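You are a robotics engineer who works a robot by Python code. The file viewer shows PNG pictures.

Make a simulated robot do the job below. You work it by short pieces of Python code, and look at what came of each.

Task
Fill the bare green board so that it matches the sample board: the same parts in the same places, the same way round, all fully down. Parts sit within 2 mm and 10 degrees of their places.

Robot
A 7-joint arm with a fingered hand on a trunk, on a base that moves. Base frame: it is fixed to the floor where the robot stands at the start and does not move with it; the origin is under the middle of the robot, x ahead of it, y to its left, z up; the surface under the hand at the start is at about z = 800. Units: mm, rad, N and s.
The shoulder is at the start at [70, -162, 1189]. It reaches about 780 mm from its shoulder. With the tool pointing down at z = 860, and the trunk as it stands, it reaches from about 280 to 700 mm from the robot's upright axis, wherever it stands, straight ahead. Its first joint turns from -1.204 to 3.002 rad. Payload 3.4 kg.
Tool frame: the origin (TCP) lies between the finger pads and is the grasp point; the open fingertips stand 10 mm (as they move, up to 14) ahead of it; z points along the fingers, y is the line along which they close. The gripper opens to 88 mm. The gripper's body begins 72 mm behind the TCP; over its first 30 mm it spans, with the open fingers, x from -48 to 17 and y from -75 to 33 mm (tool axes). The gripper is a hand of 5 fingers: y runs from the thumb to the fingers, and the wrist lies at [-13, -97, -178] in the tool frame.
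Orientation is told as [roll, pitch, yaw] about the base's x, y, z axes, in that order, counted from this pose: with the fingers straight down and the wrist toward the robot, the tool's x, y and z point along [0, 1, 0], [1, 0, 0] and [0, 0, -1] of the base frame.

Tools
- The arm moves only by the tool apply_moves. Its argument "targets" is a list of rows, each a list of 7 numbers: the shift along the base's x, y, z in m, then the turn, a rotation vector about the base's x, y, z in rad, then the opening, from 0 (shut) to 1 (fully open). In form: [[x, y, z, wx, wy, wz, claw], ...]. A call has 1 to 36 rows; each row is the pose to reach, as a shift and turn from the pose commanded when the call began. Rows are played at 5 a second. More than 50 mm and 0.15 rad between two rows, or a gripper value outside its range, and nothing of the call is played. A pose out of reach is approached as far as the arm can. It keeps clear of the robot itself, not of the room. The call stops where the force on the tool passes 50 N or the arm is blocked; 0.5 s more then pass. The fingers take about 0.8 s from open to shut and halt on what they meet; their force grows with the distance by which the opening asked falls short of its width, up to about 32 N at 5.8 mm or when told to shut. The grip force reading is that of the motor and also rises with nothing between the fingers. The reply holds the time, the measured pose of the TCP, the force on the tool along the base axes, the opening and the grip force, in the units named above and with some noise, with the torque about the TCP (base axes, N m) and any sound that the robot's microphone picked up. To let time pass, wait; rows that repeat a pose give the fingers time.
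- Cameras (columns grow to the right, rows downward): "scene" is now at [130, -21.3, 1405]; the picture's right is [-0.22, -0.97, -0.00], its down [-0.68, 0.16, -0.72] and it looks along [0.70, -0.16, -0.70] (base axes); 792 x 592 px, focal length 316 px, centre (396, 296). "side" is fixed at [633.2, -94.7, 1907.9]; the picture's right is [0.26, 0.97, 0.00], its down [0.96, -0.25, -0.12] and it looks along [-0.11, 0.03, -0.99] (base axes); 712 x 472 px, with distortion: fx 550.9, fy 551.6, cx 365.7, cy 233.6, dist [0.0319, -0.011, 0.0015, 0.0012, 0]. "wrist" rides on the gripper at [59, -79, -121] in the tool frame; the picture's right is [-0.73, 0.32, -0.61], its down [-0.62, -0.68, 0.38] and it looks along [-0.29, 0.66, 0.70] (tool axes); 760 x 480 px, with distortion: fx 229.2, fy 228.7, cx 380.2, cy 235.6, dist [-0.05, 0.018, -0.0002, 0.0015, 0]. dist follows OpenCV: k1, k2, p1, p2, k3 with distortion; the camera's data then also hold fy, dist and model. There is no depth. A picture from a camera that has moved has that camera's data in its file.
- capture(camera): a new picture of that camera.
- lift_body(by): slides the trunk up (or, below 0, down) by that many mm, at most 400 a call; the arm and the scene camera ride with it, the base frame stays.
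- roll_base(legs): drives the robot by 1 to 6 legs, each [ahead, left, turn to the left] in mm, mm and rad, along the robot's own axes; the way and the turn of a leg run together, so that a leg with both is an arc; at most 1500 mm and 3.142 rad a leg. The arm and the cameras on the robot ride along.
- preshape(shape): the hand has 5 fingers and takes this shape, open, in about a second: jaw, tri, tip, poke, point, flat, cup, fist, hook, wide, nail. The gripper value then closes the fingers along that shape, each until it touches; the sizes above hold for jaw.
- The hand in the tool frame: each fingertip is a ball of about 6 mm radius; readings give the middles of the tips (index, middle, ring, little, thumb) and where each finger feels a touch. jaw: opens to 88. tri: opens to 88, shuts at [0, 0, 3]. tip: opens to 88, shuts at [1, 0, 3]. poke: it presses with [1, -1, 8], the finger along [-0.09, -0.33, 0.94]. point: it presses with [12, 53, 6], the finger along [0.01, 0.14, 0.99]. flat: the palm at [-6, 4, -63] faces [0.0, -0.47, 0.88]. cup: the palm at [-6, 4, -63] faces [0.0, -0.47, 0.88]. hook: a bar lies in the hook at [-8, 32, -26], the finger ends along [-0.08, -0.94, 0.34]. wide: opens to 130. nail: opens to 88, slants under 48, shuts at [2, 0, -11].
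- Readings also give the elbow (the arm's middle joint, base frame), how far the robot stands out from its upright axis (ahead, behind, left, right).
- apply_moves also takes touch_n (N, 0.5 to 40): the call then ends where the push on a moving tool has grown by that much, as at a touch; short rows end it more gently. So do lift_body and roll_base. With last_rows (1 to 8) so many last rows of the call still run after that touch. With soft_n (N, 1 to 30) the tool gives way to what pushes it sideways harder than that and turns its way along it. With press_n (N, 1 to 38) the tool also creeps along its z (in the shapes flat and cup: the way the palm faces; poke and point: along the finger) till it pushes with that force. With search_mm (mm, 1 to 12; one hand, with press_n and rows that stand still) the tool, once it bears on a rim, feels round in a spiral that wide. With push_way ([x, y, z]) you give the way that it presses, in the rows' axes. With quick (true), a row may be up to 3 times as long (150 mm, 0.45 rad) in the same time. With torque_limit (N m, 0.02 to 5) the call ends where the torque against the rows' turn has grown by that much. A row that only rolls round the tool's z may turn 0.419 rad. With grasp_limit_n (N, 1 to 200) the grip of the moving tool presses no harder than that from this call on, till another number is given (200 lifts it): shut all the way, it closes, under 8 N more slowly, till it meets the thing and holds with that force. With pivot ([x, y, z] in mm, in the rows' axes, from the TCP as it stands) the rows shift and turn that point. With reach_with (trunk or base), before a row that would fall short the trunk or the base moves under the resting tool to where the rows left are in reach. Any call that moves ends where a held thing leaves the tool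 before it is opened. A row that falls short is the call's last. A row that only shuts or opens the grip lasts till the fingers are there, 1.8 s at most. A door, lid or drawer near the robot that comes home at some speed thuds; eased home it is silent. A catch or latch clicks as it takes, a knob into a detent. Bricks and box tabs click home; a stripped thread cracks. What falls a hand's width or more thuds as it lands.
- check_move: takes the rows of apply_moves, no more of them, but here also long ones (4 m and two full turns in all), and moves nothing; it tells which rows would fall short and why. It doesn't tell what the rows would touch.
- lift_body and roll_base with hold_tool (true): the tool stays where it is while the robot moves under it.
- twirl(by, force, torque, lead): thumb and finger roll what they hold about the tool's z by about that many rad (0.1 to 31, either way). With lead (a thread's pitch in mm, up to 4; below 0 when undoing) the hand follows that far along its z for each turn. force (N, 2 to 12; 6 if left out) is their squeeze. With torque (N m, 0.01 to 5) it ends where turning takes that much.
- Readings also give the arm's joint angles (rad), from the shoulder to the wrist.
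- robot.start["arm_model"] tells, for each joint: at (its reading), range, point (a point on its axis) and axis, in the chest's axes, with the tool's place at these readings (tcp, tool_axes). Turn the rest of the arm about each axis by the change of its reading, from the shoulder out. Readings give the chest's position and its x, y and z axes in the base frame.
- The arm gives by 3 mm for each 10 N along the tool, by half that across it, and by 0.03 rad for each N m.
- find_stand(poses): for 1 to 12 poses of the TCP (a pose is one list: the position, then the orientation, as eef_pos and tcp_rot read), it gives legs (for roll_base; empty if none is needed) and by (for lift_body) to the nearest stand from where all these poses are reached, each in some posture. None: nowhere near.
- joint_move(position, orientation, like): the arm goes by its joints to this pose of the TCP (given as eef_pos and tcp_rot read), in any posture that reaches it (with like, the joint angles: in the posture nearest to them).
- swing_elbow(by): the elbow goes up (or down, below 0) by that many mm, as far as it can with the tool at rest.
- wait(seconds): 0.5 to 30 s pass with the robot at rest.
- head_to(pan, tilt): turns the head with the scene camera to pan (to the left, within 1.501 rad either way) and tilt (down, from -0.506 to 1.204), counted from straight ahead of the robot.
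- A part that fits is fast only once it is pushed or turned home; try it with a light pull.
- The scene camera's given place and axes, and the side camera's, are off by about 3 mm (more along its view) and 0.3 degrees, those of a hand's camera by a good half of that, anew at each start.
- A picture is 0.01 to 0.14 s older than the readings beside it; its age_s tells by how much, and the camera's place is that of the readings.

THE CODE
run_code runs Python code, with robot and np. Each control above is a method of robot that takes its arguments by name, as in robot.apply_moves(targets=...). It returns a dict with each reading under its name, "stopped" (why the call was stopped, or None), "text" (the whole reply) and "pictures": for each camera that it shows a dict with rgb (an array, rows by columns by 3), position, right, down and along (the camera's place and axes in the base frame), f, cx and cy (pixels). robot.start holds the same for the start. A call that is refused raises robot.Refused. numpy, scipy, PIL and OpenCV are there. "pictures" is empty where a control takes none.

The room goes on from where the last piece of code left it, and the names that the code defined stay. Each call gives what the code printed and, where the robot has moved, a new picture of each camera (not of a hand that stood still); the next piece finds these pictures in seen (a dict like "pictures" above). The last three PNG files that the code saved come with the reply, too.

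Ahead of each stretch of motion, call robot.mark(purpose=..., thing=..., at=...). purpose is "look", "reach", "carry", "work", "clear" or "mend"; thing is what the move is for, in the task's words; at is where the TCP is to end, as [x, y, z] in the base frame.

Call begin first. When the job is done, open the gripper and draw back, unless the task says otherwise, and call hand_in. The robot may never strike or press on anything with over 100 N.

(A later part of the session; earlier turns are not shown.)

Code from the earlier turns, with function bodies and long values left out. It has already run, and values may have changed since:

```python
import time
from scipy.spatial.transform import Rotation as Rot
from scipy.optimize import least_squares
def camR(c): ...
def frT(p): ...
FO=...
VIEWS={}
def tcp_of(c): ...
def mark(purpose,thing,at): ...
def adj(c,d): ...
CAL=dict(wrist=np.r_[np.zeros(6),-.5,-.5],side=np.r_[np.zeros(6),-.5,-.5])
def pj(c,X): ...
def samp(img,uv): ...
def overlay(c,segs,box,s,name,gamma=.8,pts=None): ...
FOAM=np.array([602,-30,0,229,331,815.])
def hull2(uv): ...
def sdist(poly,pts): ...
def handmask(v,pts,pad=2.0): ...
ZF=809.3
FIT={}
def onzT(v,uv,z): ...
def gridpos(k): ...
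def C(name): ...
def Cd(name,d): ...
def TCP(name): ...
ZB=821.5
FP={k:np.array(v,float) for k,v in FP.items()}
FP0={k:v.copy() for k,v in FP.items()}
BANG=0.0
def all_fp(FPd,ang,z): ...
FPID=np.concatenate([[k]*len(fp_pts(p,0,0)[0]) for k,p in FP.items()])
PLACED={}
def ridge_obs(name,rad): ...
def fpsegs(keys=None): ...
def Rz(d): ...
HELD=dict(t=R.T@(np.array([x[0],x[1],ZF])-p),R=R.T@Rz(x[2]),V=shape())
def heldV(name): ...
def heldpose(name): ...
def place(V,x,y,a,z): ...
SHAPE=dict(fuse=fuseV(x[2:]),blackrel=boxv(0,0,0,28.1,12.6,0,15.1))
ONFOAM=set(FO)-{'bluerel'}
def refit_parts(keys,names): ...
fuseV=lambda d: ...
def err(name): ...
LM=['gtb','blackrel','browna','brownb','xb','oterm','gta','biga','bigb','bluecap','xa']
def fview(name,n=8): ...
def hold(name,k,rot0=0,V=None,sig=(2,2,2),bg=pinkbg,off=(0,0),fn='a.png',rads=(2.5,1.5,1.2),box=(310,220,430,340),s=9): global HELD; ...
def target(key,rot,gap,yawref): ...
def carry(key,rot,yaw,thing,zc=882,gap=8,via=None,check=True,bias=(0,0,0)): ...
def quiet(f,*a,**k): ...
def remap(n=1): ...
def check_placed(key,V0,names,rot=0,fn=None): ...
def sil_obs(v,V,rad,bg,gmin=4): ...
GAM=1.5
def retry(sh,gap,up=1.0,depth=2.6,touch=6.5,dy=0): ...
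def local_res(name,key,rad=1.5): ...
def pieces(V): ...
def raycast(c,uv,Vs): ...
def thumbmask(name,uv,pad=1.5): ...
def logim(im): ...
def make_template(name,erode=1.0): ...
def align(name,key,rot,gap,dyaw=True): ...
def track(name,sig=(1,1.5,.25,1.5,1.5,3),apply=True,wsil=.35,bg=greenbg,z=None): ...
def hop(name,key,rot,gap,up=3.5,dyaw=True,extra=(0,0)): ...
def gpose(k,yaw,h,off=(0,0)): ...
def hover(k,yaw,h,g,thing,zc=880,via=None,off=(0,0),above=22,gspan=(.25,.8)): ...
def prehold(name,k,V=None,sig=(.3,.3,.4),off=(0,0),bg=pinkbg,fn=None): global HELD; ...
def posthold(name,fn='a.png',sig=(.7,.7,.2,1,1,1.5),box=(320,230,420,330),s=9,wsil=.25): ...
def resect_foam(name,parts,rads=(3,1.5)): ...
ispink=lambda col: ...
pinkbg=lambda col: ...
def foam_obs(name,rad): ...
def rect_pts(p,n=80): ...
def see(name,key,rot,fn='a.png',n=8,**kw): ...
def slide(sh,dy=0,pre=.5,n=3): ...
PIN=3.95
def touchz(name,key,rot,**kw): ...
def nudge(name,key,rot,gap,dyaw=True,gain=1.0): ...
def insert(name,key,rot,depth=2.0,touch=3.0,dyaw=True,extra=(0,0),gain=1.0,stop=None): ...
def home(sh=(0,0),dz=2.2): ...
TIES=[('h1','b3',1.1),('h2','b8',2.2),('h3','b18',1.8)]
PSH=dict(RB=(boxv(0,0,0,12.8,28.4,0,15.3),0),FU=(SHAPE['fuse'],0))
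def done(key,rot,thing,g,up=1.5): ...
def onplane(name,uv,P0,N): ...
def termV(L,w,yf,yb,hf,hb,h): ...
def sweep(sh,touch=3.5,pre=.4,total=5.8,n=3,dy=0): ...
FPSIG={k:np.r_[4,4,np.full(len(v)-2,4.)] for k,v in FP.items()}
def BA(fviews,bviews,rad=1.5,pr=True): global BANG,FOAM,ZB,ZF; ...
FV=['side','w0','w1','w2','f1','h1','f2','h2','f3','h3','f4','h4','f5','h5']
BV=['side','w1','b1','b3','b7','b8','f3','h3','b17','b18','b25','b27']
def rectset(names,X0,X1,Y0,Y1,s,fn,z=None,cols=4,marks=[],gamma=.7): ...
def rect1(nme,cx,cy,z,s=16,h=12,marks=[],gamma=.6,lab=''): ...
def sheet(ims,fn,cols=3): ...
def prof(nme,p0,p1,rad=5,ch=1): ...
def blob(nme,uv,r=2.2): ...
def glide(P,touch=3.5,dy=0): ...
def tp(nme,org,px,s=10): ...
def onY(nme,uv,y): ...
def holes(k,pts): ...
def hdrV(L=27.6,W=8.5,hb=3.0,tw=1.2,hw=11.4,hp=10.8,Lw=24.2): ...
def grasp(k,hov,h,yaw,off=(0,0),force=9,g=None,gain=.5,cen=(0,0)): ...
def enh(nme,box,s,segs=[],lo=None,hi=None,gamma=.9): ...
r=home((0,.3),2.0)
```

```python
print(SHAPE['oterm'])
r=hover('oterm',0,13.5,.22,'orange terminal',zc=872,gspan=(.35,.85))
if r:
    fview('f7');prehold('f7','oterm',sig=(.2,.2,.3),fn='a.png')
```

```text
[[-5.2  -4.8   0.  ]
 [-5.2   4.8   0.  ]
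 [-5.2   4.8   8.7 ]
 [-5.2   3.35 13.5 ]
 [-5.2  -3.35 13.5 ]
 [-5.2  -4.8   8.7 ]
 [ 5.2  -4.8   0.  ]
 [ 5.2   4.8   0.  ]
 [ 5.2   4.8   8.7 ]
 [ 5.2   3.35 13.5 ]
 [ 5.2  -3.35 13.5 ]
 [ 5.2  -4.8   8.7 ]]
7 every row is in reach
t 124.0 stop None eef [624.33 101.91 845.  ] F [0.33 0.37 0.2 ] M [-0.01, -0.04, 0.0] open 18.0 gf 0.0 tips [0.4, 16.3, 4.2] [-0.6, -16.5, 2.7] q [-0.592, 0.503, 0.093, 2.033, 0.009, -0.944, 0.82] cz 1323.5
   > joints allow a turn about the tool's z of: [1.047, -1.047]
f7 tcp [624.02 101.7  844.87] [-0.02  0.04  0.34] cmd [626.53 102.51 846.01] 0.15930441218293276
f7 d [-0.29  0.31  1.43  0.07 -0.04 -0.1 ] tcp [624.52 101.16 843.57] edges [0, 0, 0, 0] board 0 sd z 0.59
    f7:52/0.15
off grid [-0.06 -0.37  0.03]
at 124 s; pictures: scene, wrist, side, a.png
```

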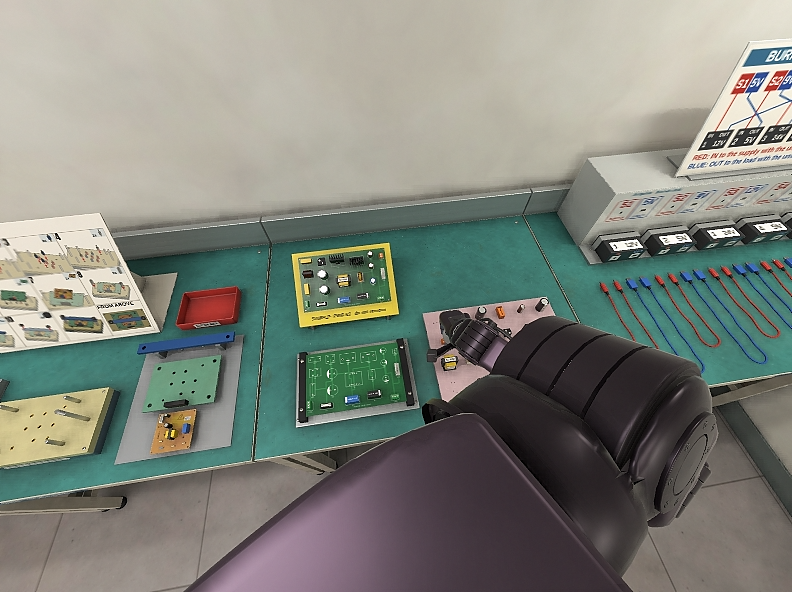

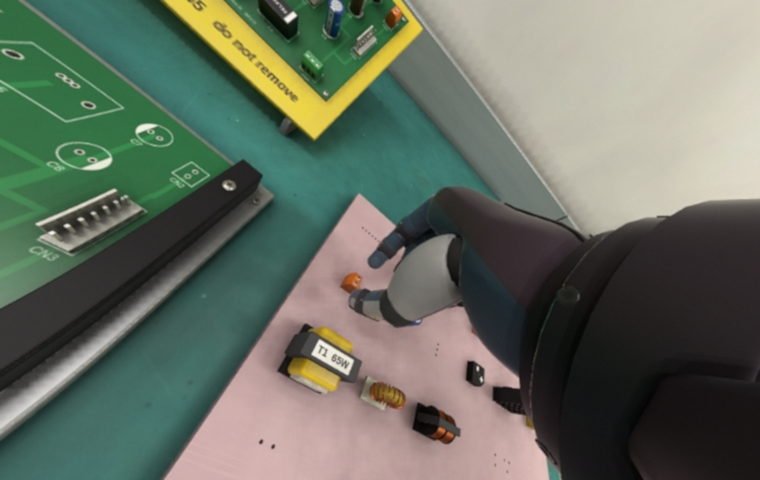

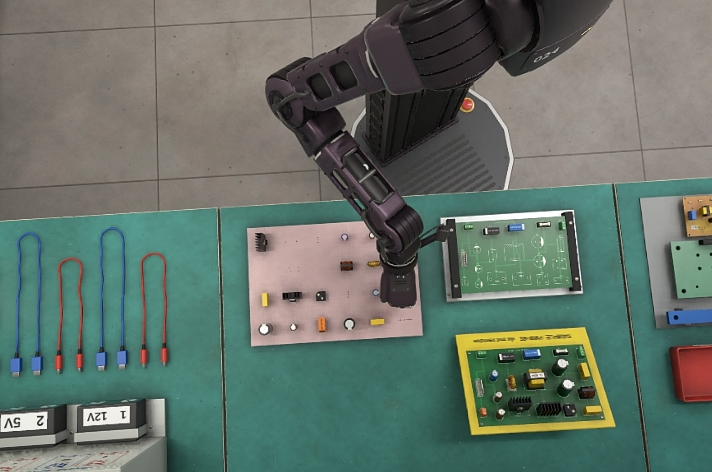

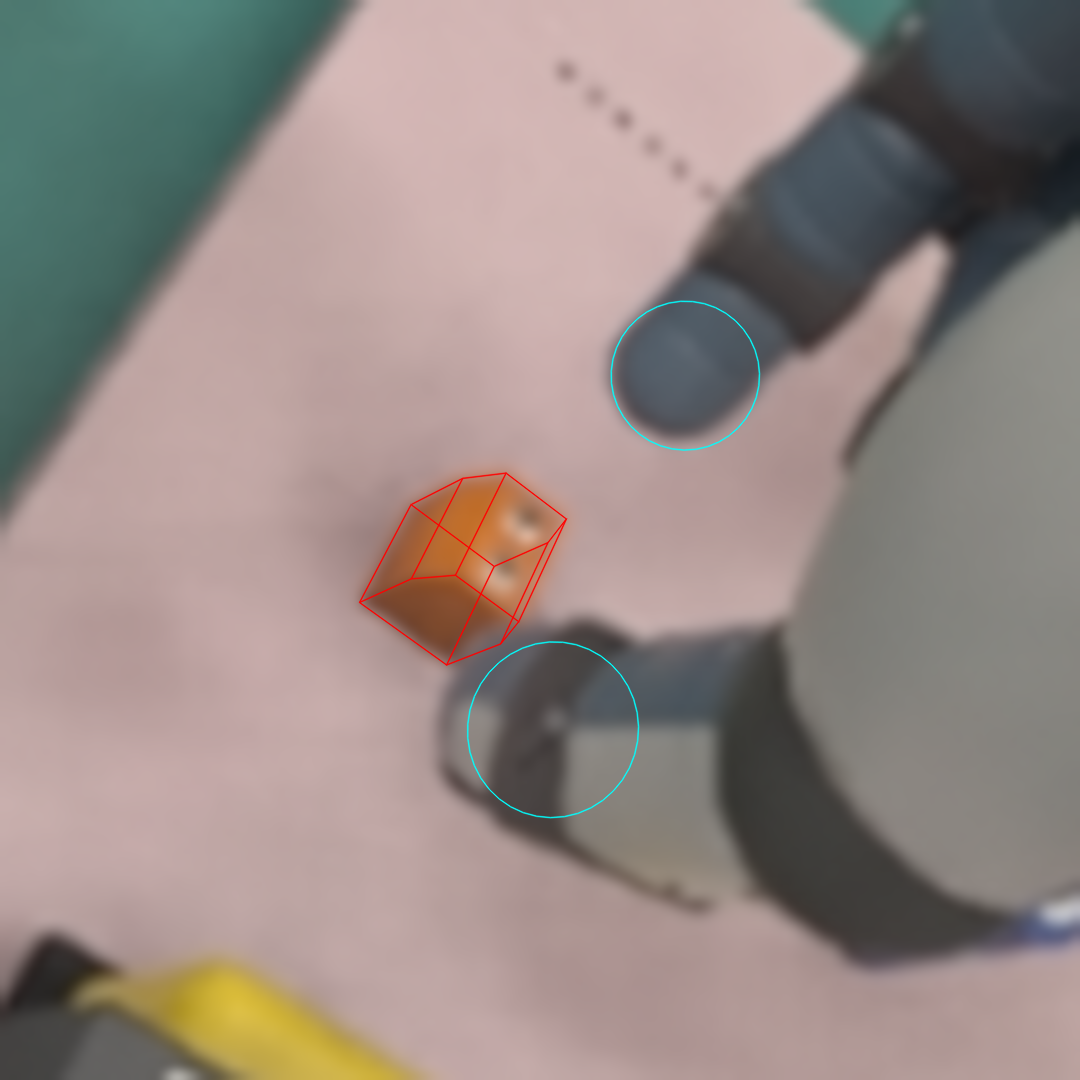

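```python
X,T=rect_pts(FOAM)
overlay(C('f7'),[X[i*40:(i+1)*40] for i in range(4)]+[(q,(255,255,0)) for q in fpsegs(list(FP))],(0,0,480,480),3,'a.png',1)
```

```text
at 124 s; pictures: a.png
```

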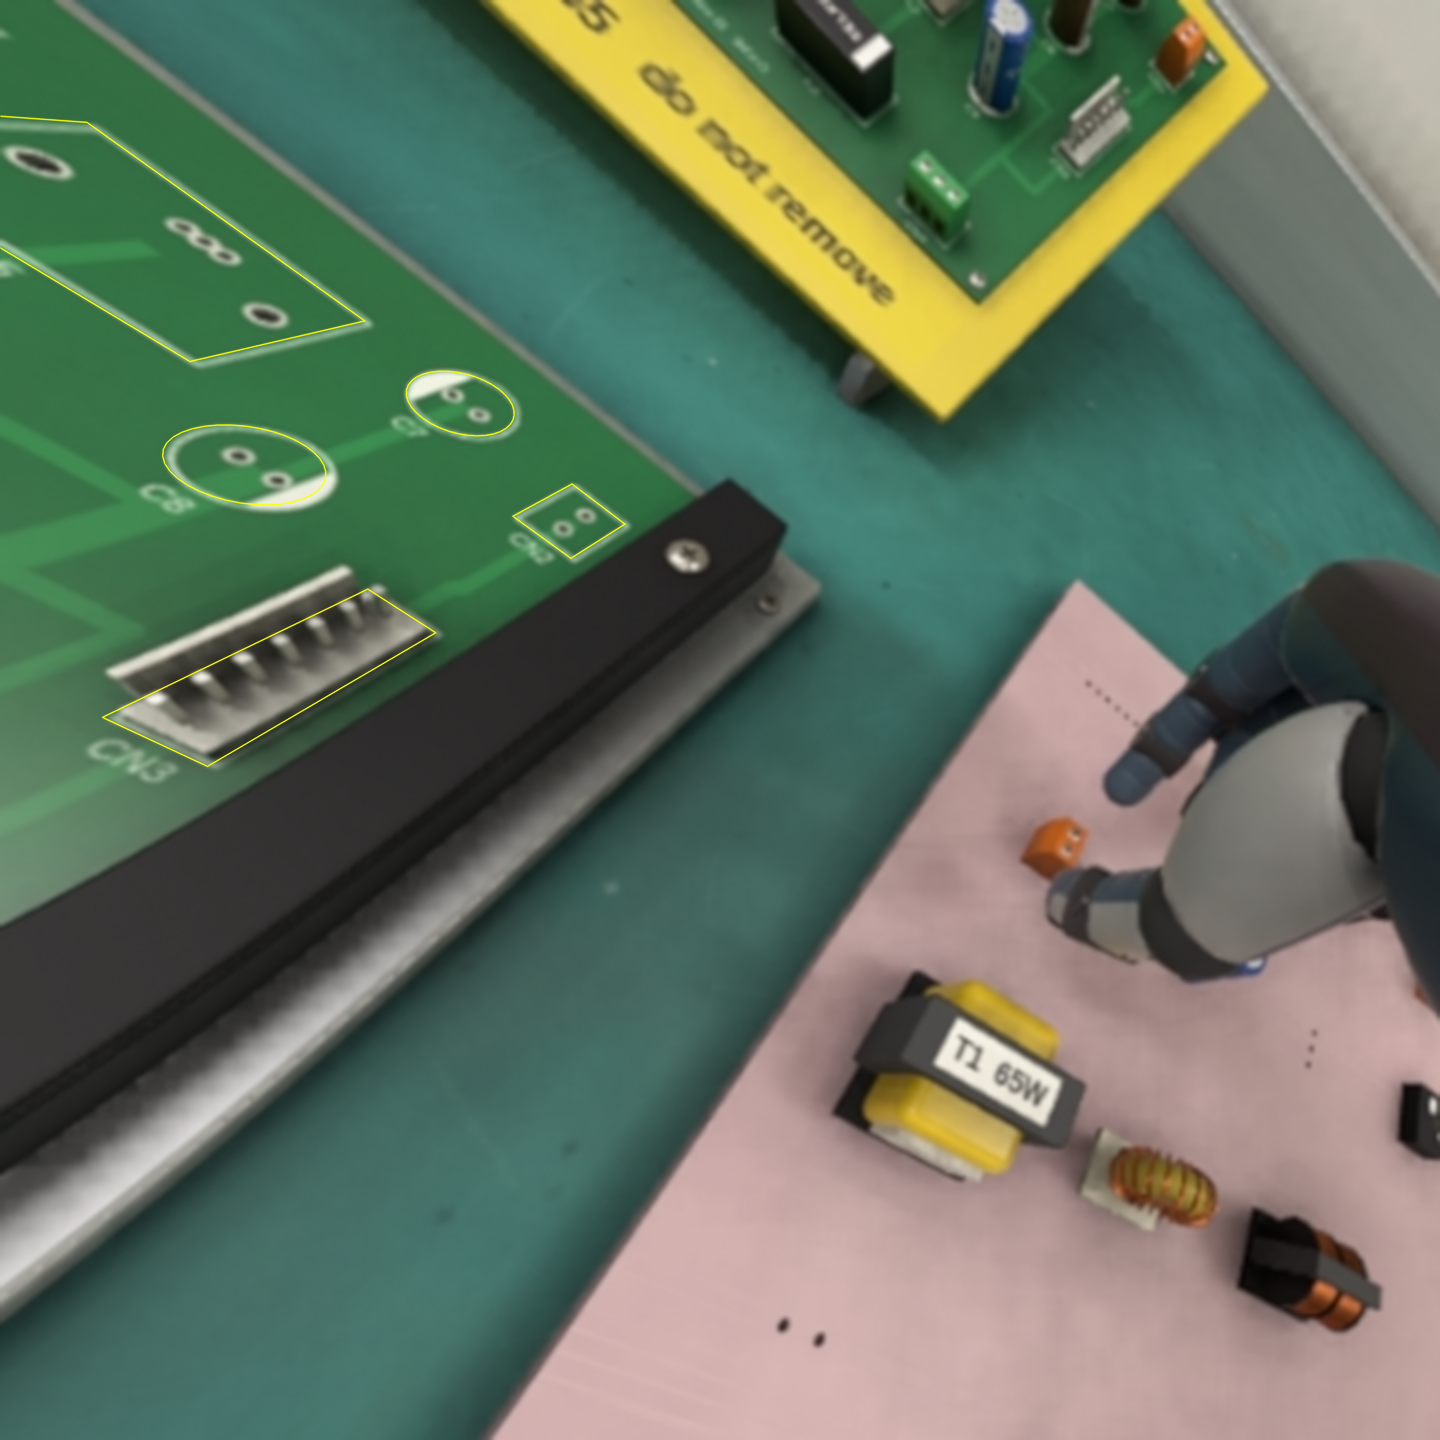

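```python
HL={'gta':[(-5,0),(0,0),(5,0)],'gtb':[(0,0)],'header':[(0,i*3.96) for i in range(-3,4)]}
def darkblob(c,uv,r):
    L=c['rgb'].mean(2);u=np.array(uv,float);H,W=L.shape
    if not(r+5<u[0]<W-r-6 and r+5<u[1]<H-r-6):return None
    gx,gy=np.meshgrid(np.arange(-r-1.5,r+1.51,.33),np.arange(-r-1.5,r+1.51,.33));rr=np.hypot(gx,gy)
    for i in range(6):
        v=samp(c['rgb'],np.stack([gx+u[0],gy+u[1]],-1));ring=v[(rr>r+.5)&(rr<r+1.5)];m=(v.mean(-1)/255)**GAM;b=np.percentile(m[(rr>r+.5)&(rr<r+1.5)],60)
        w=np.clip(b-m,0,None)*(rr<r);w=np.clip(w-.3*w.max(),0,None)
        if w.sum()<1e-6:return None
        u=u+[(w*gx).sum()/w.sum(),(w*gy).sum()/w.sum()]
    if ispink(ring).mean()<.7 or (b-m[rr<r].min())/b<.15 or np.linalg.norm(u-uv)>r:return None
    return u
for n_,k in (('f6','blackrel'),('h6','blackrel'),('f5','gtb'),('f5','bluerel'),('f5','fuse'),('f7','gtb')):
    print(n_,k,pj(C(n_),[[*gridpos(k),ZF]]).round())
sheet([rect1(n_,*gridpos(k),ZF,s=9,h=20,marks=[(0,0)],gamma=1,lab=k) for n_,k in (('f6','blackrel'),('h6','blackrel'),('f5','gtb'),('f5','bluerel'),('f5','fuse'),('f7','gtb'),('f4','bluerel'),('f4','fuse'))],'a.png',4)
```

```text
f6 blackrel [[131. 130.]]
h6 blackrel [[120.  99.]]
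f5 gtb [[348. 168.]]
f5 bluerel [[271. 155.]]
f5 fuse [[307. 130.]]
f7 gtb [[463. 554.]]
at 124 s; pictures: a.png
```

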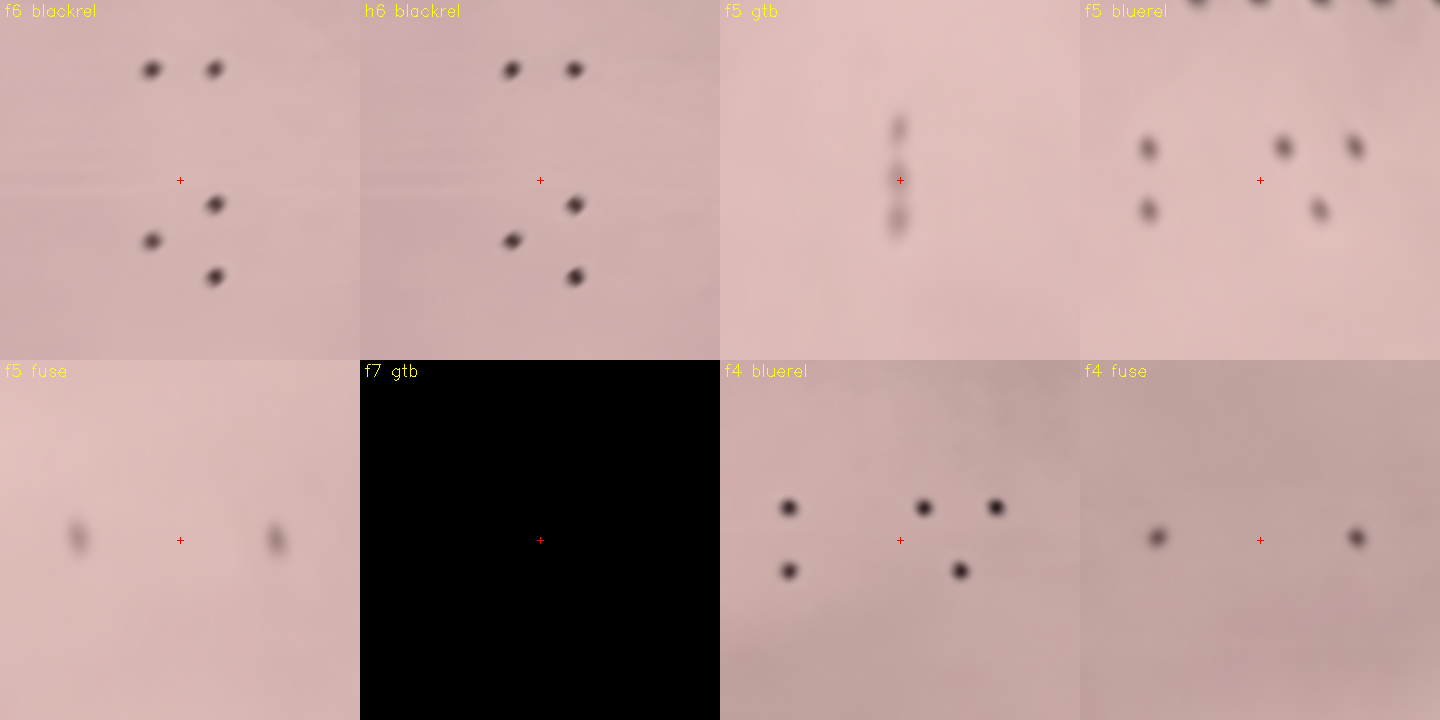

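```python
rel=np.array([(12.3,3.5),(12.3,-3.5),(-2.7,-3.5),(-6.7,3.5),(-10.7,-3.5)])
HL={'gta':[(-5,0),(0,0),(5,0)],'gtb':[(-5,0),(0,0),(5,0)],'header':[(0,i*3.96) for i in range(-3,4)],'blackrel':rel,'bluerel':rel@np.array([[0,1],[-1,0]]),'fuse':[(0,11.1),(0,-11.1)],'oterm':[(-2.5,0),(2.5,0)]}
EMPTY={'bluerel':'f2','fuse':'f3','blackrel':'f4','gtb':'f5','gta':'f6','header':'f7'}
PITCH=np.array([56.2,54.2,0,0.])
def gridpos(k,FOAM_=None,PI=None):
    F=FOAM if FOAM_ is None else FOAM_;PI=PITCH if PI is None else PI
    x,y=FO[k];i=int(round((x-517.5)/55.8));j=int(round((104-y)/53.8));a=np.radians(F[2]);u,v=(i-1.5)*PI[0]+PI[2],(2.5-j)*PI[1]+PI[3]
    return F[:2]+[u*np.cos(a)-v*np.sin(a),u*np.sin(a)+v*np.cos(a)]
def holeX(items,F=None,PI=None):
    F_=FOAM if F is None else F;a=np.radians(F_[2]);R2=np.array([[np.cos(a),-np.sin(a)],[np.sin(a),np.cos(a)]])
    return np.array([[*(gridpos(k,F,PI)+R2@np.array(HL[k][j],float)),F_[5]] for k,j in items]).reshape(-1,3)
def hole_obs(name):
    c=C(name);it=[];U=[]
    if name[0] not in 'fh':return it,np.zeros((0,2))
    for k,first in EMPTY.items():
        if int(name[1:])<int(first[1:]) or k not in HL:continue
        X=holeX([(k,j) for j in range(len(HL[k]))]);cp=(frT(X)-c['position'])@camR(c).T
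        if (cp[:,2]<20).any() or (np.hypot(cp[:,0],cp[:,1])>2.0*cp[:,2]).any():continue
        uv=pj(c,X);D=np.linalg.norm(uv[:,None]-uv[None],axis=2)+np.eye(len(uv))*99;sc_=np.linalg.norm(pj(c,X+[1,0,0])-uv,axis=1).max();sc_=max(sc_,np.linalg.norm(pj(c,X+[0,1,0])-uv,axis=1).max())
        if D.min()<3.6:continue
        for j,u in enumerate(uv):
            r=min(D[j].min()/2-.3,2.2+1.6*sc_);b=darkblob(c,u,r)
            if b is not None and not handmask(VIEWS[name],b[None],4)[0]:it.append((k,j));U.append(b)
    return it,np.array(U).reshape(-1,2)
def resect_foam(name,parts,rads=(4,2,1.5)):
  VIEWS[name].setdefault('placed',dict(PLACED));XB,_=all_fp(FP,BANG,ZB);VIEWS[name]['d']=np.zeros(6)
  for rad in rads:
    i,uv,n=foam_obs(name,rad);X,T=rect_pts(FOAM);ib,ub,nb=ridge_obs(name,rad);ih,uh=hole_obs(name);XH=holeX(ih)
    obs=[(FIT[k][1],sil_obs(name,FIT[k][1],min(rad,3),pinkbg)) for k in parts];obs=[o for o in obs if len(o[1])>5]
    def res(d):
        c=Cd(name,d);return np.concatenate([((pj(c,X[i])-uv)*n).sum(1)/.7,((pj(c,XB[ib])-ub)*nb).sum(1)/.7]+([(pj(c,XH)-uh).ravel()/.2] if len(ih) else [])+[sdist(hull2(pj(c,V)),p)/2.5 for V,p in obs]+[d/[.8,.8,.8,.08,.08,.08]])
    s=least_squares(res,VIEWS[name]['d'],loss='soft_l1');VIEWS[name]['d']=s.x
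  Cv=np.linalg.inv(s.jac.T@s.jac)[:3,:3];zz=camR(VIEWS[name])[:,2]
  print(name,'d',VIEWS[name]['d'],'tcp',TCP(name)[0],'edges',len(i),'board',len(ib),'holes',len(ih),(np.abs(pj(C(name),XH)-uh).mean().round(2) if len(ih) else ''),'sil',len(obs),'sd z',round(float(np.sqrt(zz@Cv@zz)),2))
resect_foam('f7',[k for k in LM if k in ONFOAM])
for n_ in FV:
    ih,uh=hole_obs(n_)
    if len(ih):
        e=np.array([onzT(n_,u[None],ZF) for u in uh])-holeX(ih);ks=sorted(set(k for k,_ in ih))
        print(n_,{k:e[[i for i,(kk,_) in enumerate(ih) if kk==k],:2].mean(0).round(2).tolist() for k in ks})
```

```text
f7 d [-0.41 -0.07  0.69  0.1  -0.07 -0.05] tcp [624.23 101.57 844.2 ] edges 58 board 0 holes 14 0.15 sil 1 sd z 0.28
f3 {'fuse': [0.23, -0.21]}
f4 {'blackrel': [-0.04, -0.35], 'bluerel': [0.07, -0.01], 'fuse': [0.26, 0.28]}
h4 {'blackrel': [-0.0, -0.75], 'bluerel': [0.09, -0.07], 'fuse': [0.28, 0.23]}
f5 {'bluerel': [0.1, 0.05], 'fuse': [0.11, 0.26]}
h5 {'bluerel': [0.27, -0.01], 'fuse': [0.4, 0.19]}
f6 {'blackrel': [-0.07, -0.43], 'gta': [0.18, 0.05]}
h6 {'blackrel': [-0.09, -0.43], 'gta': [0.1, -0.0]}
f7 {'blackrel': [0.02, -0.13], 'bluerel': [0.03, 0.01], 'gta': [-0.08, -0.02], 'header': [-0.16, -0.32]}
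at 124 s; pictures: none, as the robot has not moved
```

```python
def occluded(name,uv):
    v=VIEWS[name];m=handmask(v,uv,1.0);c=C(name)
    for V in list(v.get('placed',{}).values())+([v['held']] if 'held' in v else []):
        cp=(frT(V)-c['position'])@camR(c).T;ok=(cp[:,2]>15)&(np.hypot(cp[:,0],cp[:,1])<2.6*cp[:,2])
        if ok.sum()<4:continue
        try:m|=sdist(hull2(pj(c,V[ok])),uv)<2.0
        except Exception:pass
    return m
def BA(fviews,bviews,rad=1.5,pr=True):
    global FOAM,ZB,BANG,ZF,PITCH
    fo={k:foam_obs(k,rad+.5) for k in fviews};bo={k:ridge_obs(k,rad) for k in bviews};ho={k:hole_obs(k) for k in fviews};ho={k:v for k,v in ho.items() if len(v[0])}
    allv=list(dict.fromkeys(list(fviews)+list(bviews)));vs=[k for k in allv if k!='side'];ks=list(FP);sz=np.cumsum([0]+[len(FP[k]) for k in ks]);G=28
    x0=np.r_[CAL['wrist'],CAL['side'],FOAM,ZB,BANG,PITCH,np.concatenate([FP[k] for k in ks]),np.concatenate([VIEWS[k].get('d',np.zeros(6)) for k in vs])];o=G+sz[-1]
    fp0=np.concatenate([FP0[k] for k in ks]);fps=np.concatenate([FPSIG[k] for k in ks]);ties=[t for t in TIES if t[0] in vs and t[1] in vs]
    def raw(x,k):j=vs.index(k);return adj(VIEWS[k],np.r_[x[o+6*j:o+6*j+6],0,0])
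    def cam(x,k):return adj(VIEWS[k],x[8:16]) if k=='side' else adj(raw(x,k),x[:8])
    def tie(x):return np.array([(tcp_of(raw(x,b))[0][2]+.13*F-x[22]-PIN)-(tcp_of(raw(x,h))[0][2]-x[21]) for h,b,F in ties])
    def res(x,parts_=False):
        XF=rect_pts(x[16:22])[0];XB=all_fp({k:x[G+sz[j]:G+sz[j+1]] for j,k in enumerate(ks)},x[23],x[22])[0];out=[]
        for k in allv:
            c=cam(x,k);e=[]
            if k in fo:i,uv,n=fo[k];e.append(((pj(c,XF[i])-uv)*n).sum(1)/.9)
            if k in bo:i,uv,n=bo[k];e.append(((pj(c,XB[i])-uv)*n).sum(1)/(1. if k=='side' else .35))
            if k in ho:e.append((pj(c,holeX(ho[k][0],x[16:22],x[24:28]))-ho[k][1]).ravel()/.2)
            out.append(np.concatenate(e))
        if parts_:return out
        pri=np.r_[(x[:8]-np.r_[np.zeros(6),-.4,-.4])/[1.3,1.3,2,.15,.15,.15,.3,.3],(x[8:16]-np.r_[np.zeros(6),-.4,-.4])/[2,2,4,.3,.3,.3,.3,.3],(x[24:28]-[56.2,54.2,0,0])/[.1,.1,.3,.3],(x[G:o]-fp0)/fps,x[o:]/np.tile([.7,.7,.7,.08,.08,.08],len(vs))]
        e=np.concatenate(out);return np.r_[np.sign(e)*np.sqrt(np.log1p(e*e)),pri,tie(x)/.2]
    from scipy.sparse import lil_matrix
    outs=res(x0,True);N=sum(map(len,outs));M=N+20+sz[-1]+6*len(vs);sp=lil_matrix((M+len(ties),len(x0)),dtype=int);a=0
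    for k,e in zip(allv,outs):
        sp[a:a+len(e),:G]=1
        if k!='side':j=vs.index(k);sp[a:a+len(e),o+6*j:o+6*j+6]=1
        if k in bo:
            b=a+(len(fo[k][0]) if k in fo else 0)
            for m,ii in enumerate(bo[k][0]):j=ks.index(FPID[ii]);sp[b+m,G+sz[j]:G+sz[j+1]]=1
        a+=len(e)
    for m,j in enumerate(list(range(16))+list(range(24,len(x0)))):sp[N+m,j]=1
    for m,t in enumerate(ties):
        sp[M+m,21:23]=1
        for k in t[:2]:j=vs.index(k);sp[M+m,o+6*j:o+6*j+6]=1
    from scipy.optimize._numdiff import approx_derivative,group_columns
    sp=sp.tocsr();grp=group_columns(sp);x=x0.copy();t0=tie(x)
    for it in range(8):
        J=approx_derivative(res,x,method='2-point',abs_step=1e-4,sparsity=(sp,grp)).tocsr();e=res(x);Hh=(J.T@J).toarray();dx=-np.linalg.solve(Hh+1e-6*np.eye(len(x)),J.T@e)
        st=1.
        while st>.01 and (res(x+st*dx)**2).sum()>(e**2).sum():st/=2
        x=x+st*dx
        if np.abs(st*dx).max()<.003:break
    CAL['wrist'],CAL['side'],FOAM,ZB,BANG,PITCH=x[:8],x[8:16],x[16:22],x[22],x[23],x[24:28];ZF=FOAM[5]
    for j,k in enumerate(ks):FP[k]=x[G+sz[j]:G+sz[j+1]]
    for j,k in enumerate(vs):VIEWS[k]['d']=x[o+6*j:o+6*j+6]
    for k,(V,rot) in PSH.items():PLACED[k]=place(V,*FP[k][:2],rot+BANG,ZB)
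    for k in FIT:
        V=FIT[k][1]
        if k not in('hsa','hsb'):FIT[k]=(FIT[k][0],V+np.r_[gridpos(k)-V[:,:2].mean(0),ZF-V[:,2].min()])
    print('wrist',CAL['wrist'],'foam',FOAM,'pitch',PITCH,'ZB',round(ZB,2),'ang',round(BANG,3),'ties',t0,'->',tie(x))
    if pr:print(' | '.join(f"{k}:{len(e)}/{np.median(np.abs(e)):.2f}" for k,e in zip(allv,res(x,True)) if len(e)))
resect_foam('f7',[k for k in LM if k in ONFOAM])
print(CAL['wrist'],TIES)
BV+=['b29','b32','b33','f6','h6','f7'];t0_=time.time()
BA(FV,BV,1.5);print(time.time()-t0_)
def holerep(names):
  for n_ in names:
    ih,uh=hole_obs(n_)
    if len(ih):
        e=np.array([onzT(n_,u[None],ZF) for u in uh])-holeX(ih);ks=sorted(set(k for k,_ in ih))
        print(n_,{k:e[[i for i,(kk,_) in enumerate(ih) if kk==k],:2].mean(0).round(2).tolist() for k in ks})
holerep(FV)
prehold('f7','oterm',sig=(.2,.2,.3),fn='a.png');print(TCP('f7')[0])
```

```text
f7 d [-0.44 -0.03  0.67  0.09 -0.08 -0.05] tcp [624.21 101.58 844.2 ] edges 58 board 95 holes 14 0.15 sil 1 sd z 0.09
[ 0.12  0.26 -0.36  0.08 -0.12  0.06 -0.39 -0.54] [('h1', 'b3', 1.1), ('h2', 'b8', 2.2), ('h3', 'b18', 1.8), ('h4', 'b25', 1.5)]
wrist [ 0.25  0.49 -0.49  0.07 -0.14  0.05 -0.26 -0.43] foam [600.07 -32.74   0.19 232.64 336.63 810.53] pitch [56.23 54.07  0.03 -0.15] ZB 824.23 ang 0.153 ties [ 0.02 -0.07 -0.03 -0.13] -> [-0.01 -0.09 -0.06 -0.16]
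side:685/0.15 | w0:271/0.09 | w1:358/0.12 | w2:74/0.06 | f1:200/0.08 | h1:183/0.08 | f2:123/0.07 | h2:105/0.06 | f3:232/0.14 | h3:174/0.11 | f4:132/0.08 | h4:110/0.09 | f5:211/0.07 | h5:174/0.08 | f6:381/0.27 | h6:353/0.26 | f7:181/0.22 | b1:259/0.15 | b3:233/0.18 | b7:171/0.20 | b8:171/0.21 | b17:176/0.16 | b18:180/0.20 | b25:82/0.28 | b27:243/0.10 | b29:251/0.10 | b32:342/0.15 | b33:350/0.14
6.608388662338257
f3 {'fuse': [0.09, 0.06]}
f4 {'blackrel': [-0.03, 0.03], 'bluerel': [-0.0, -0.03], 'fuse': [0.2, 0.25]}
h4 {'blackrel': [-0.01, -0.08], 'bluerel': [0.01, -0.02], 'fuse': [0.18, 0.27]}
f5 {'bluerel': [0.02, -0.01], 'fuse': [0.02, 0.2]}
h5 {'bluerel': [0.1, -0.0], 'fuse': [0.22, 0.2]}
f6 {'blackrel': [-0.03, 0.0], 'gta': [-0.01, 0.01]}
h6 {'blackrel': [-0.01, 0.0], 'gta': [-0.0, 0.0]}
f7 {'blackrel': [0.03, 0.04], 'bluerel': [0.02, -0.08], 'gta': [-0.07, 0.0], 'header': [-0.08, -0.04]}
    f7:51/0.23
off grid [0.06 0.02 0.03]
[624.43 101.5  844.31]
at 124 s; pictures: a.png
```

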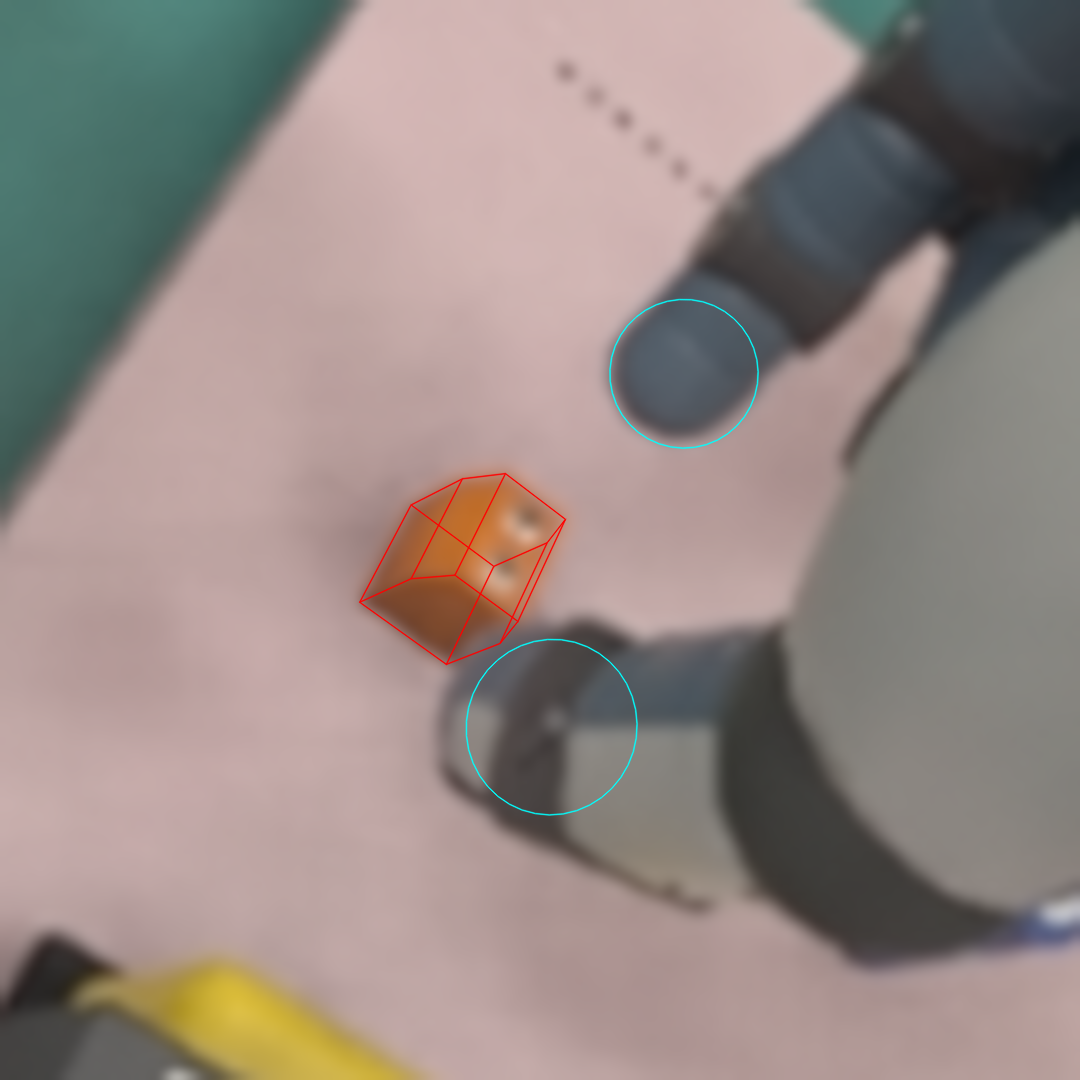

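```python
r=grasp('oterm','f7',14,0,force=5)
fview('h7');posthold('h7')
```

```text
hover err [-2.11 -1.01 -1.71  0.09] aim [627.69 102.59 825.38   0.14]
t 126.6 stop None eef [626.92 101.2  825.2 ] F [-0.53 -0.41 -0.3 ] M [0.0, 0.03, 0.02] open 1.2 gf 5.2 tips [0.7, 8.3, 4.4] [-0.5, -9.5, 2.6] q [-0.559, 0.48, 0.07, 1.95, -0.012, -0.888, 0.815] cz 1323.6
   > mean force: [0.02, 0.1, -0.37]
   > touch: [[-0.2, 6.0, 3.8], -, -, -, [0.4, -3.9, 3.1]]
   > joints allow a turn about the tool's z of: [1.047, -0.873]
h7 tcp [628.37 101.52 823.09] [-0.09  0.3   0.25] cmd [627.69 102.59 825.38] 0.14243252639369808
h7 d [ 0.07 -0.14 -1.37 -0.06 -0.03 -0.05] tcp [627.74 102.   824.21] edges 37 board 88 holes 9 0.1 sil 2 sd z 0.08
h7 track [ 0.12  0.65 -0.02  0.14 -0.06  0.27] sd [0.18 0.18 0.19 0.97 0.88 1.38] res 0.052 base shift [ 0.11  0.63 -0.02]
in tool [ 0.52  0.78 13.66]
at 127 s; pictures: scene, wrist, side, a.png
```

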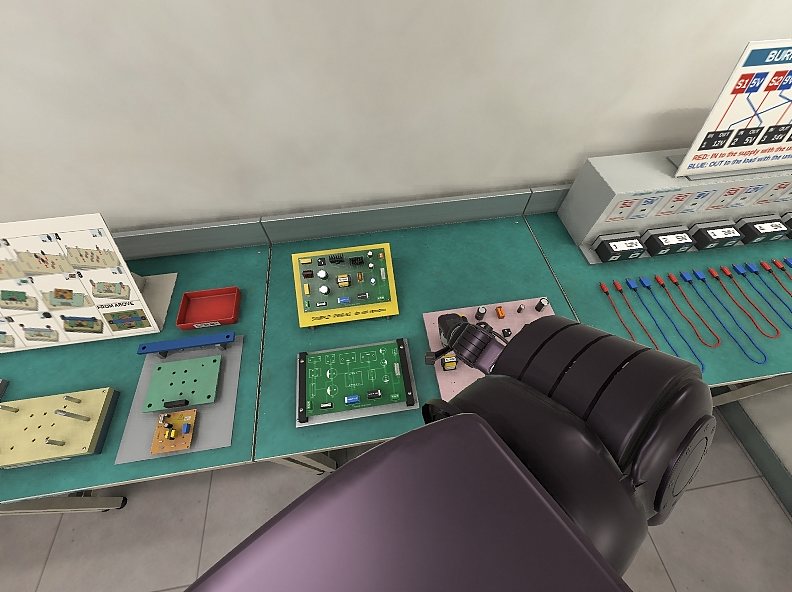

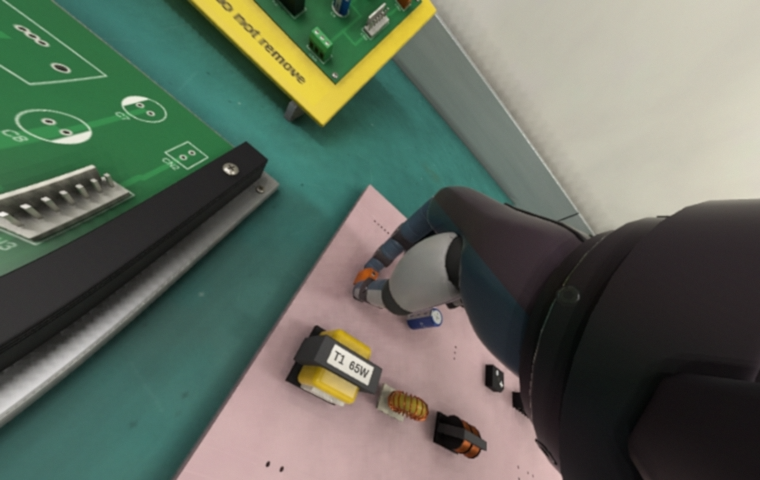

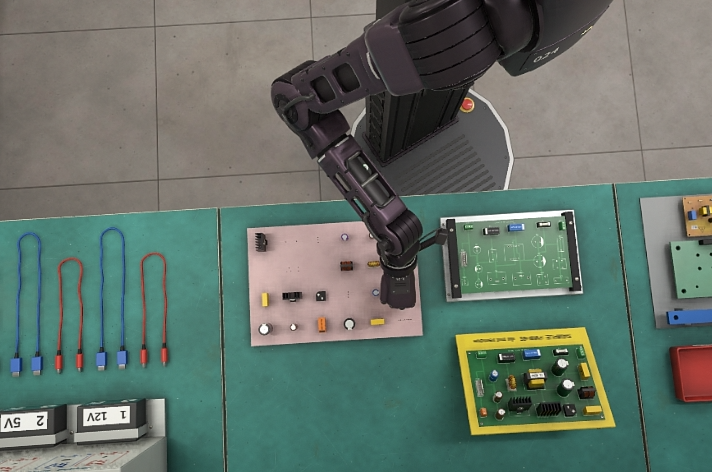

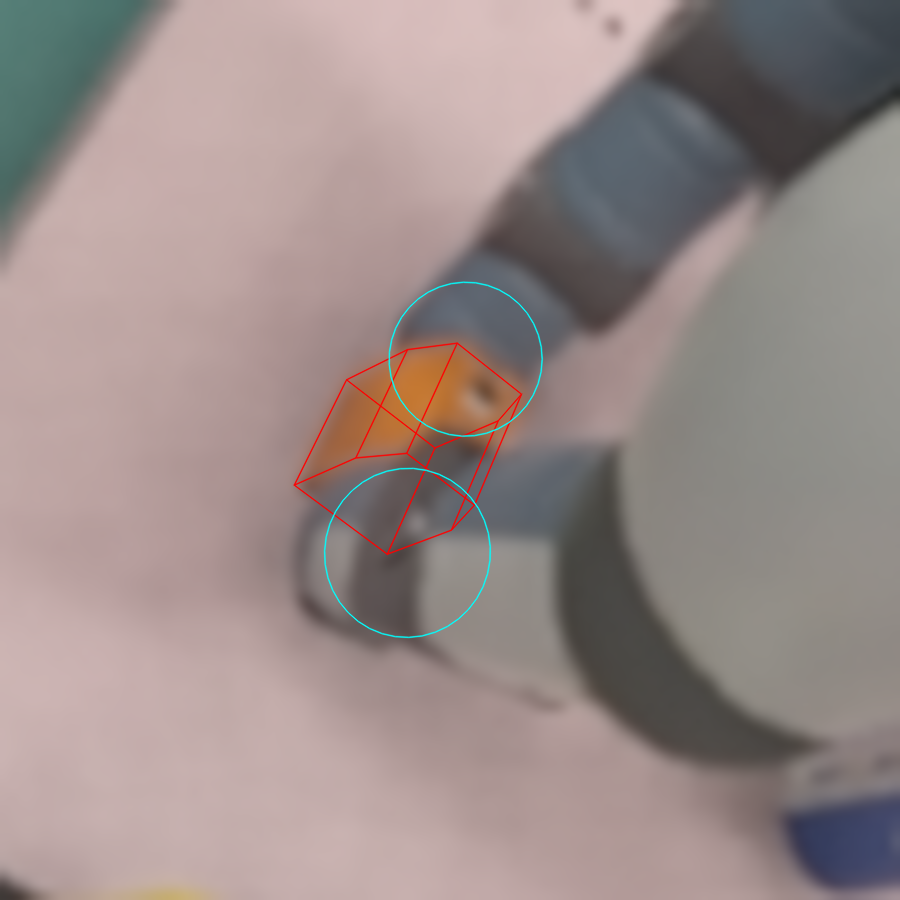

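```python
EMPTY['oterm']='f8'
r=carry('OT',0,0,'orange terminal',gap=6.8,zc=868)
if r: see('b36','OT',0,wsil=0.3)
```

```text
9 every row is in reach
t 128.7 stop None eef [617.27 222.98 844.2 ] F [-0.27 -0.16  0.3 ] M [0.0, 0.02, -0.02] open 1.0 gf 4.8 tips [0.7, 8.3, 4.4] [-0.5, -9.5, 2.6] q [-0.351, 0.278, -0.159, 2.03, -0.258, -1.168, 0.836] cz 1323.9
   > touch: [[0.6, 5.8, 4.0], -, -, -, [0.0, -5.3, 3.0]]
   > joints allow a turn about the tool's z of: [0.698, -5.236]
b36 tcp [617.92 223.14 843.46] [0.26 0.12 0.55] cmd [616.61 222.9  844.69] 0.4505073687251411
b36 d [ 0.2   0.03 -0.65  0.02 -0.02 -0.01] n 324 med 0.044 tcp [617.52 223.09 844.05]
b36 track [-0.02  0.14  0.04  0.02  0.1   1.28] sd [0.14 0.19 0.24 1.29 0.94 1.2 ] res 0.031 base shift [-0.02  0.15  0.04]
b36 base off [1.04 0.23 6.12] turn needed (deg) [-0.35 -0.06  1.21]
arm err [ 0.91  0.19 -0.64  0.08]
at 129 s; pictures: scene, wrist, side, a.png
```

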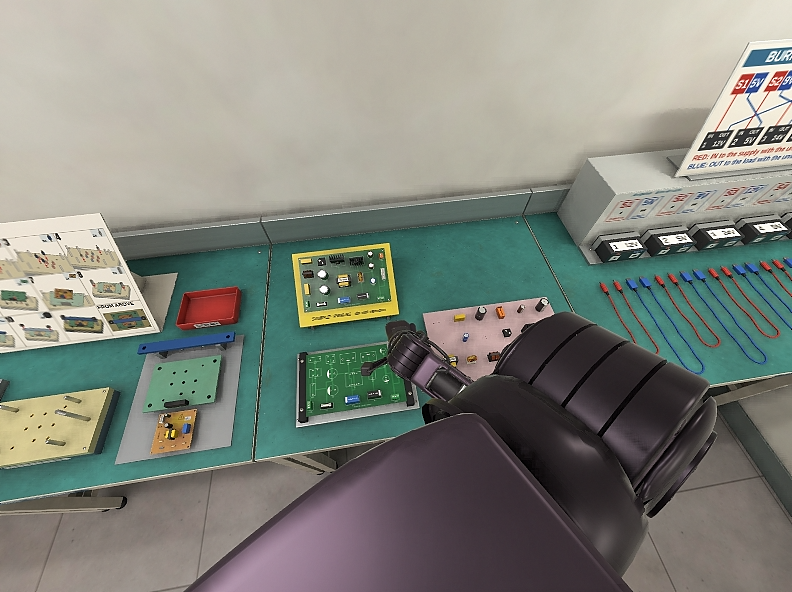

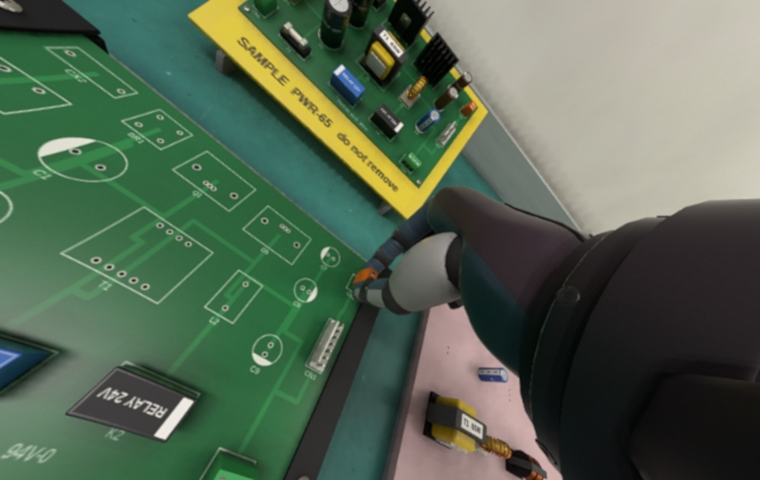

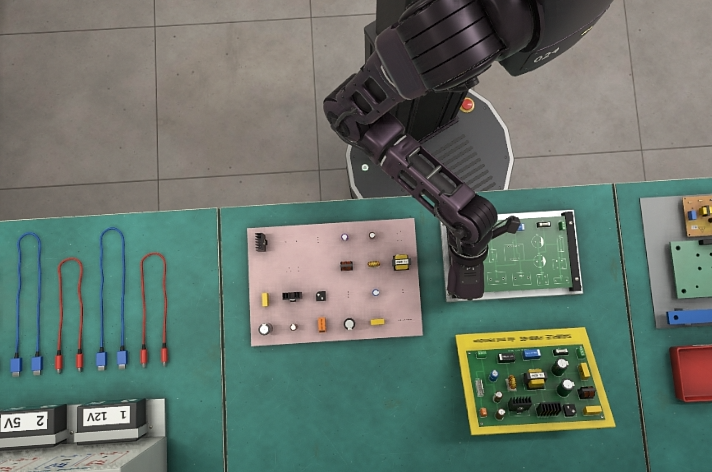

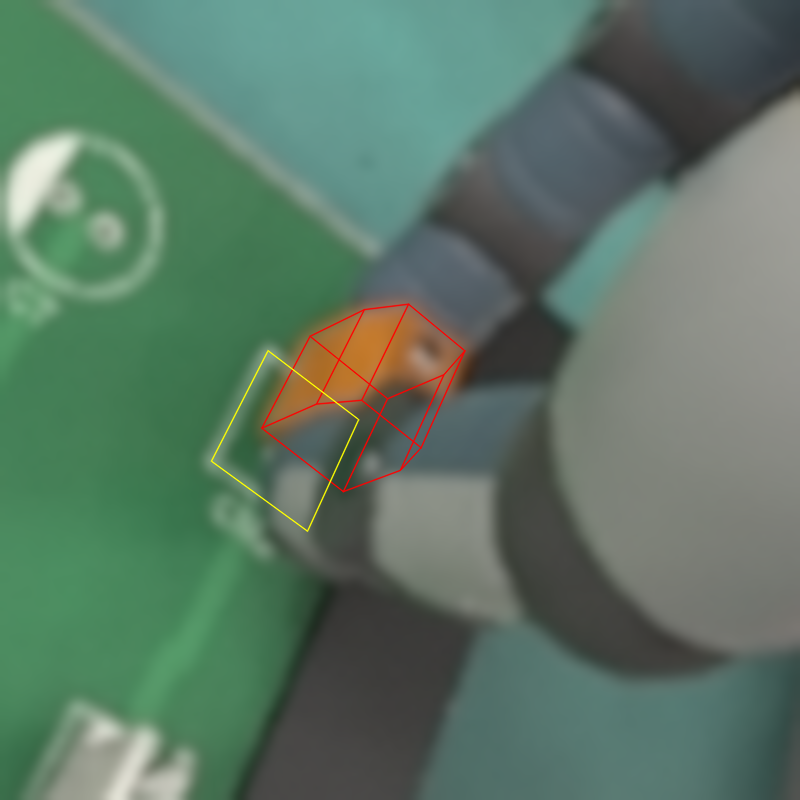

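```python
def land(name,key,rot,touch=3.5,amp=.55,extra=(0,0),depth=2.2,dyaw=True,sgn=None,pin=None):
    b,Rp=heldpose(name);off=b-np.r_[FP[key][:2],ZB];dy=np.degrees(Rot.from_matrix(Rz(rot+BANG)@Rp.T).as_rotvec()[2]) if dyaw else 0
    if abs(dy)<.5:dy=0
    p,R=TCP(name);off[:2]+=(Rp@[0,0,-3.])[:2];sh=-off[:2]+extra-((Rz(dy)@(b-p))-(b-p))[:2];gap=off[2];u=R[:2,1]/np.linalg.norm(R[:2,1])
    s=np.sign(sh@u) if sgn is None else sgn;u=u*s;a0=min(amp,max(sh@u,0)) if sgn is None else amp;pin=PIN if pin is None else pin
    print('pins off',off,'dyaw',round(dy,2),'shift',sh,'sweep dir',u)
    P=[]
    for z in np.arange(gap-.6,pin+.6,-.9):P.append([*(sh-u*a0),z-gap])
    for f,z in((-.5,pin+.3),(0,pin-.2),(.5,pin-.7),(1,pin-1.2),(1,pin-2.1),(.6,pin-3.2),(.2,pin-4.3),(.2,(pin-4.3-depth)/2),(.2,-depth)):P.append([*(sh+u*(f*amp if f>0 else f*a0)),min(z-gap,-.3)])
    return glide(P,touch,dy)
mark('work','orange terminal',(*FP['OT'][:2],838))
land('b36','OT',0,touch=3,dyaw=False)
see('b37','OT',0,wsil=0.3)
```

```text
pins off [1.03 0.25 6.12] dyaw 0 shift [-1.03 -0.25] sweep dir [-1.   -0.01]
t 131.6 stop stopped in row 11: the force on the tool changed by as much as was asked; the commanded pose now lies on the row's line, as far along as the tool got eef [615.18 222.76 838.2 ] F [-0.08  0.9   1.  ] M [-0.04, -0.03, -0.02] open 1.2 gf 4.8 tips [1.3, 10.0, 4.8] [-0.5, -9.5, 2.6] q [-0.356, 0.272, -0.161, 2.011, -0.267, -1.145, 0.841] cz 1324.0
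   > touch: [[0.3, 6.4, 4.0], -, -, -, [0.1, -4.4, 2.6]]
   > joints allow a turn about the tool's z of: [0.698, -5.411]
   > stopped in row 11: the force on the tool changed by as much as was asked; the commanded pose now lies on the row's line, as far along as the tool got
b37 tcp [615.08 221.94 837.61] [0.31 0.13 0.46] cmd [615.47 222.66 837.9 ] 0.4505073687251411
b37 d [-0.43 -1.09  0.18 -0.06 -0.01  0.05] n 305 med 0.053 tcp [615.94 222.93 837.72]
b37 track [-0.05  0.47  0.02  0.07 -1.32  1.07] sd [0.14 0.18 0.24 1.19 0.93 0.97] res 0.025 base shift [-0.27  0.47  0.03]
b37 base off [-0.22 -0.17 -0.2 ] turn needed (deg) [ 1.03 -0.07  1.  ]
arm err [ 0.48  0.27 -0.15  0.07]
at 132 s; pictures: scene, wrist, side, a.png
```

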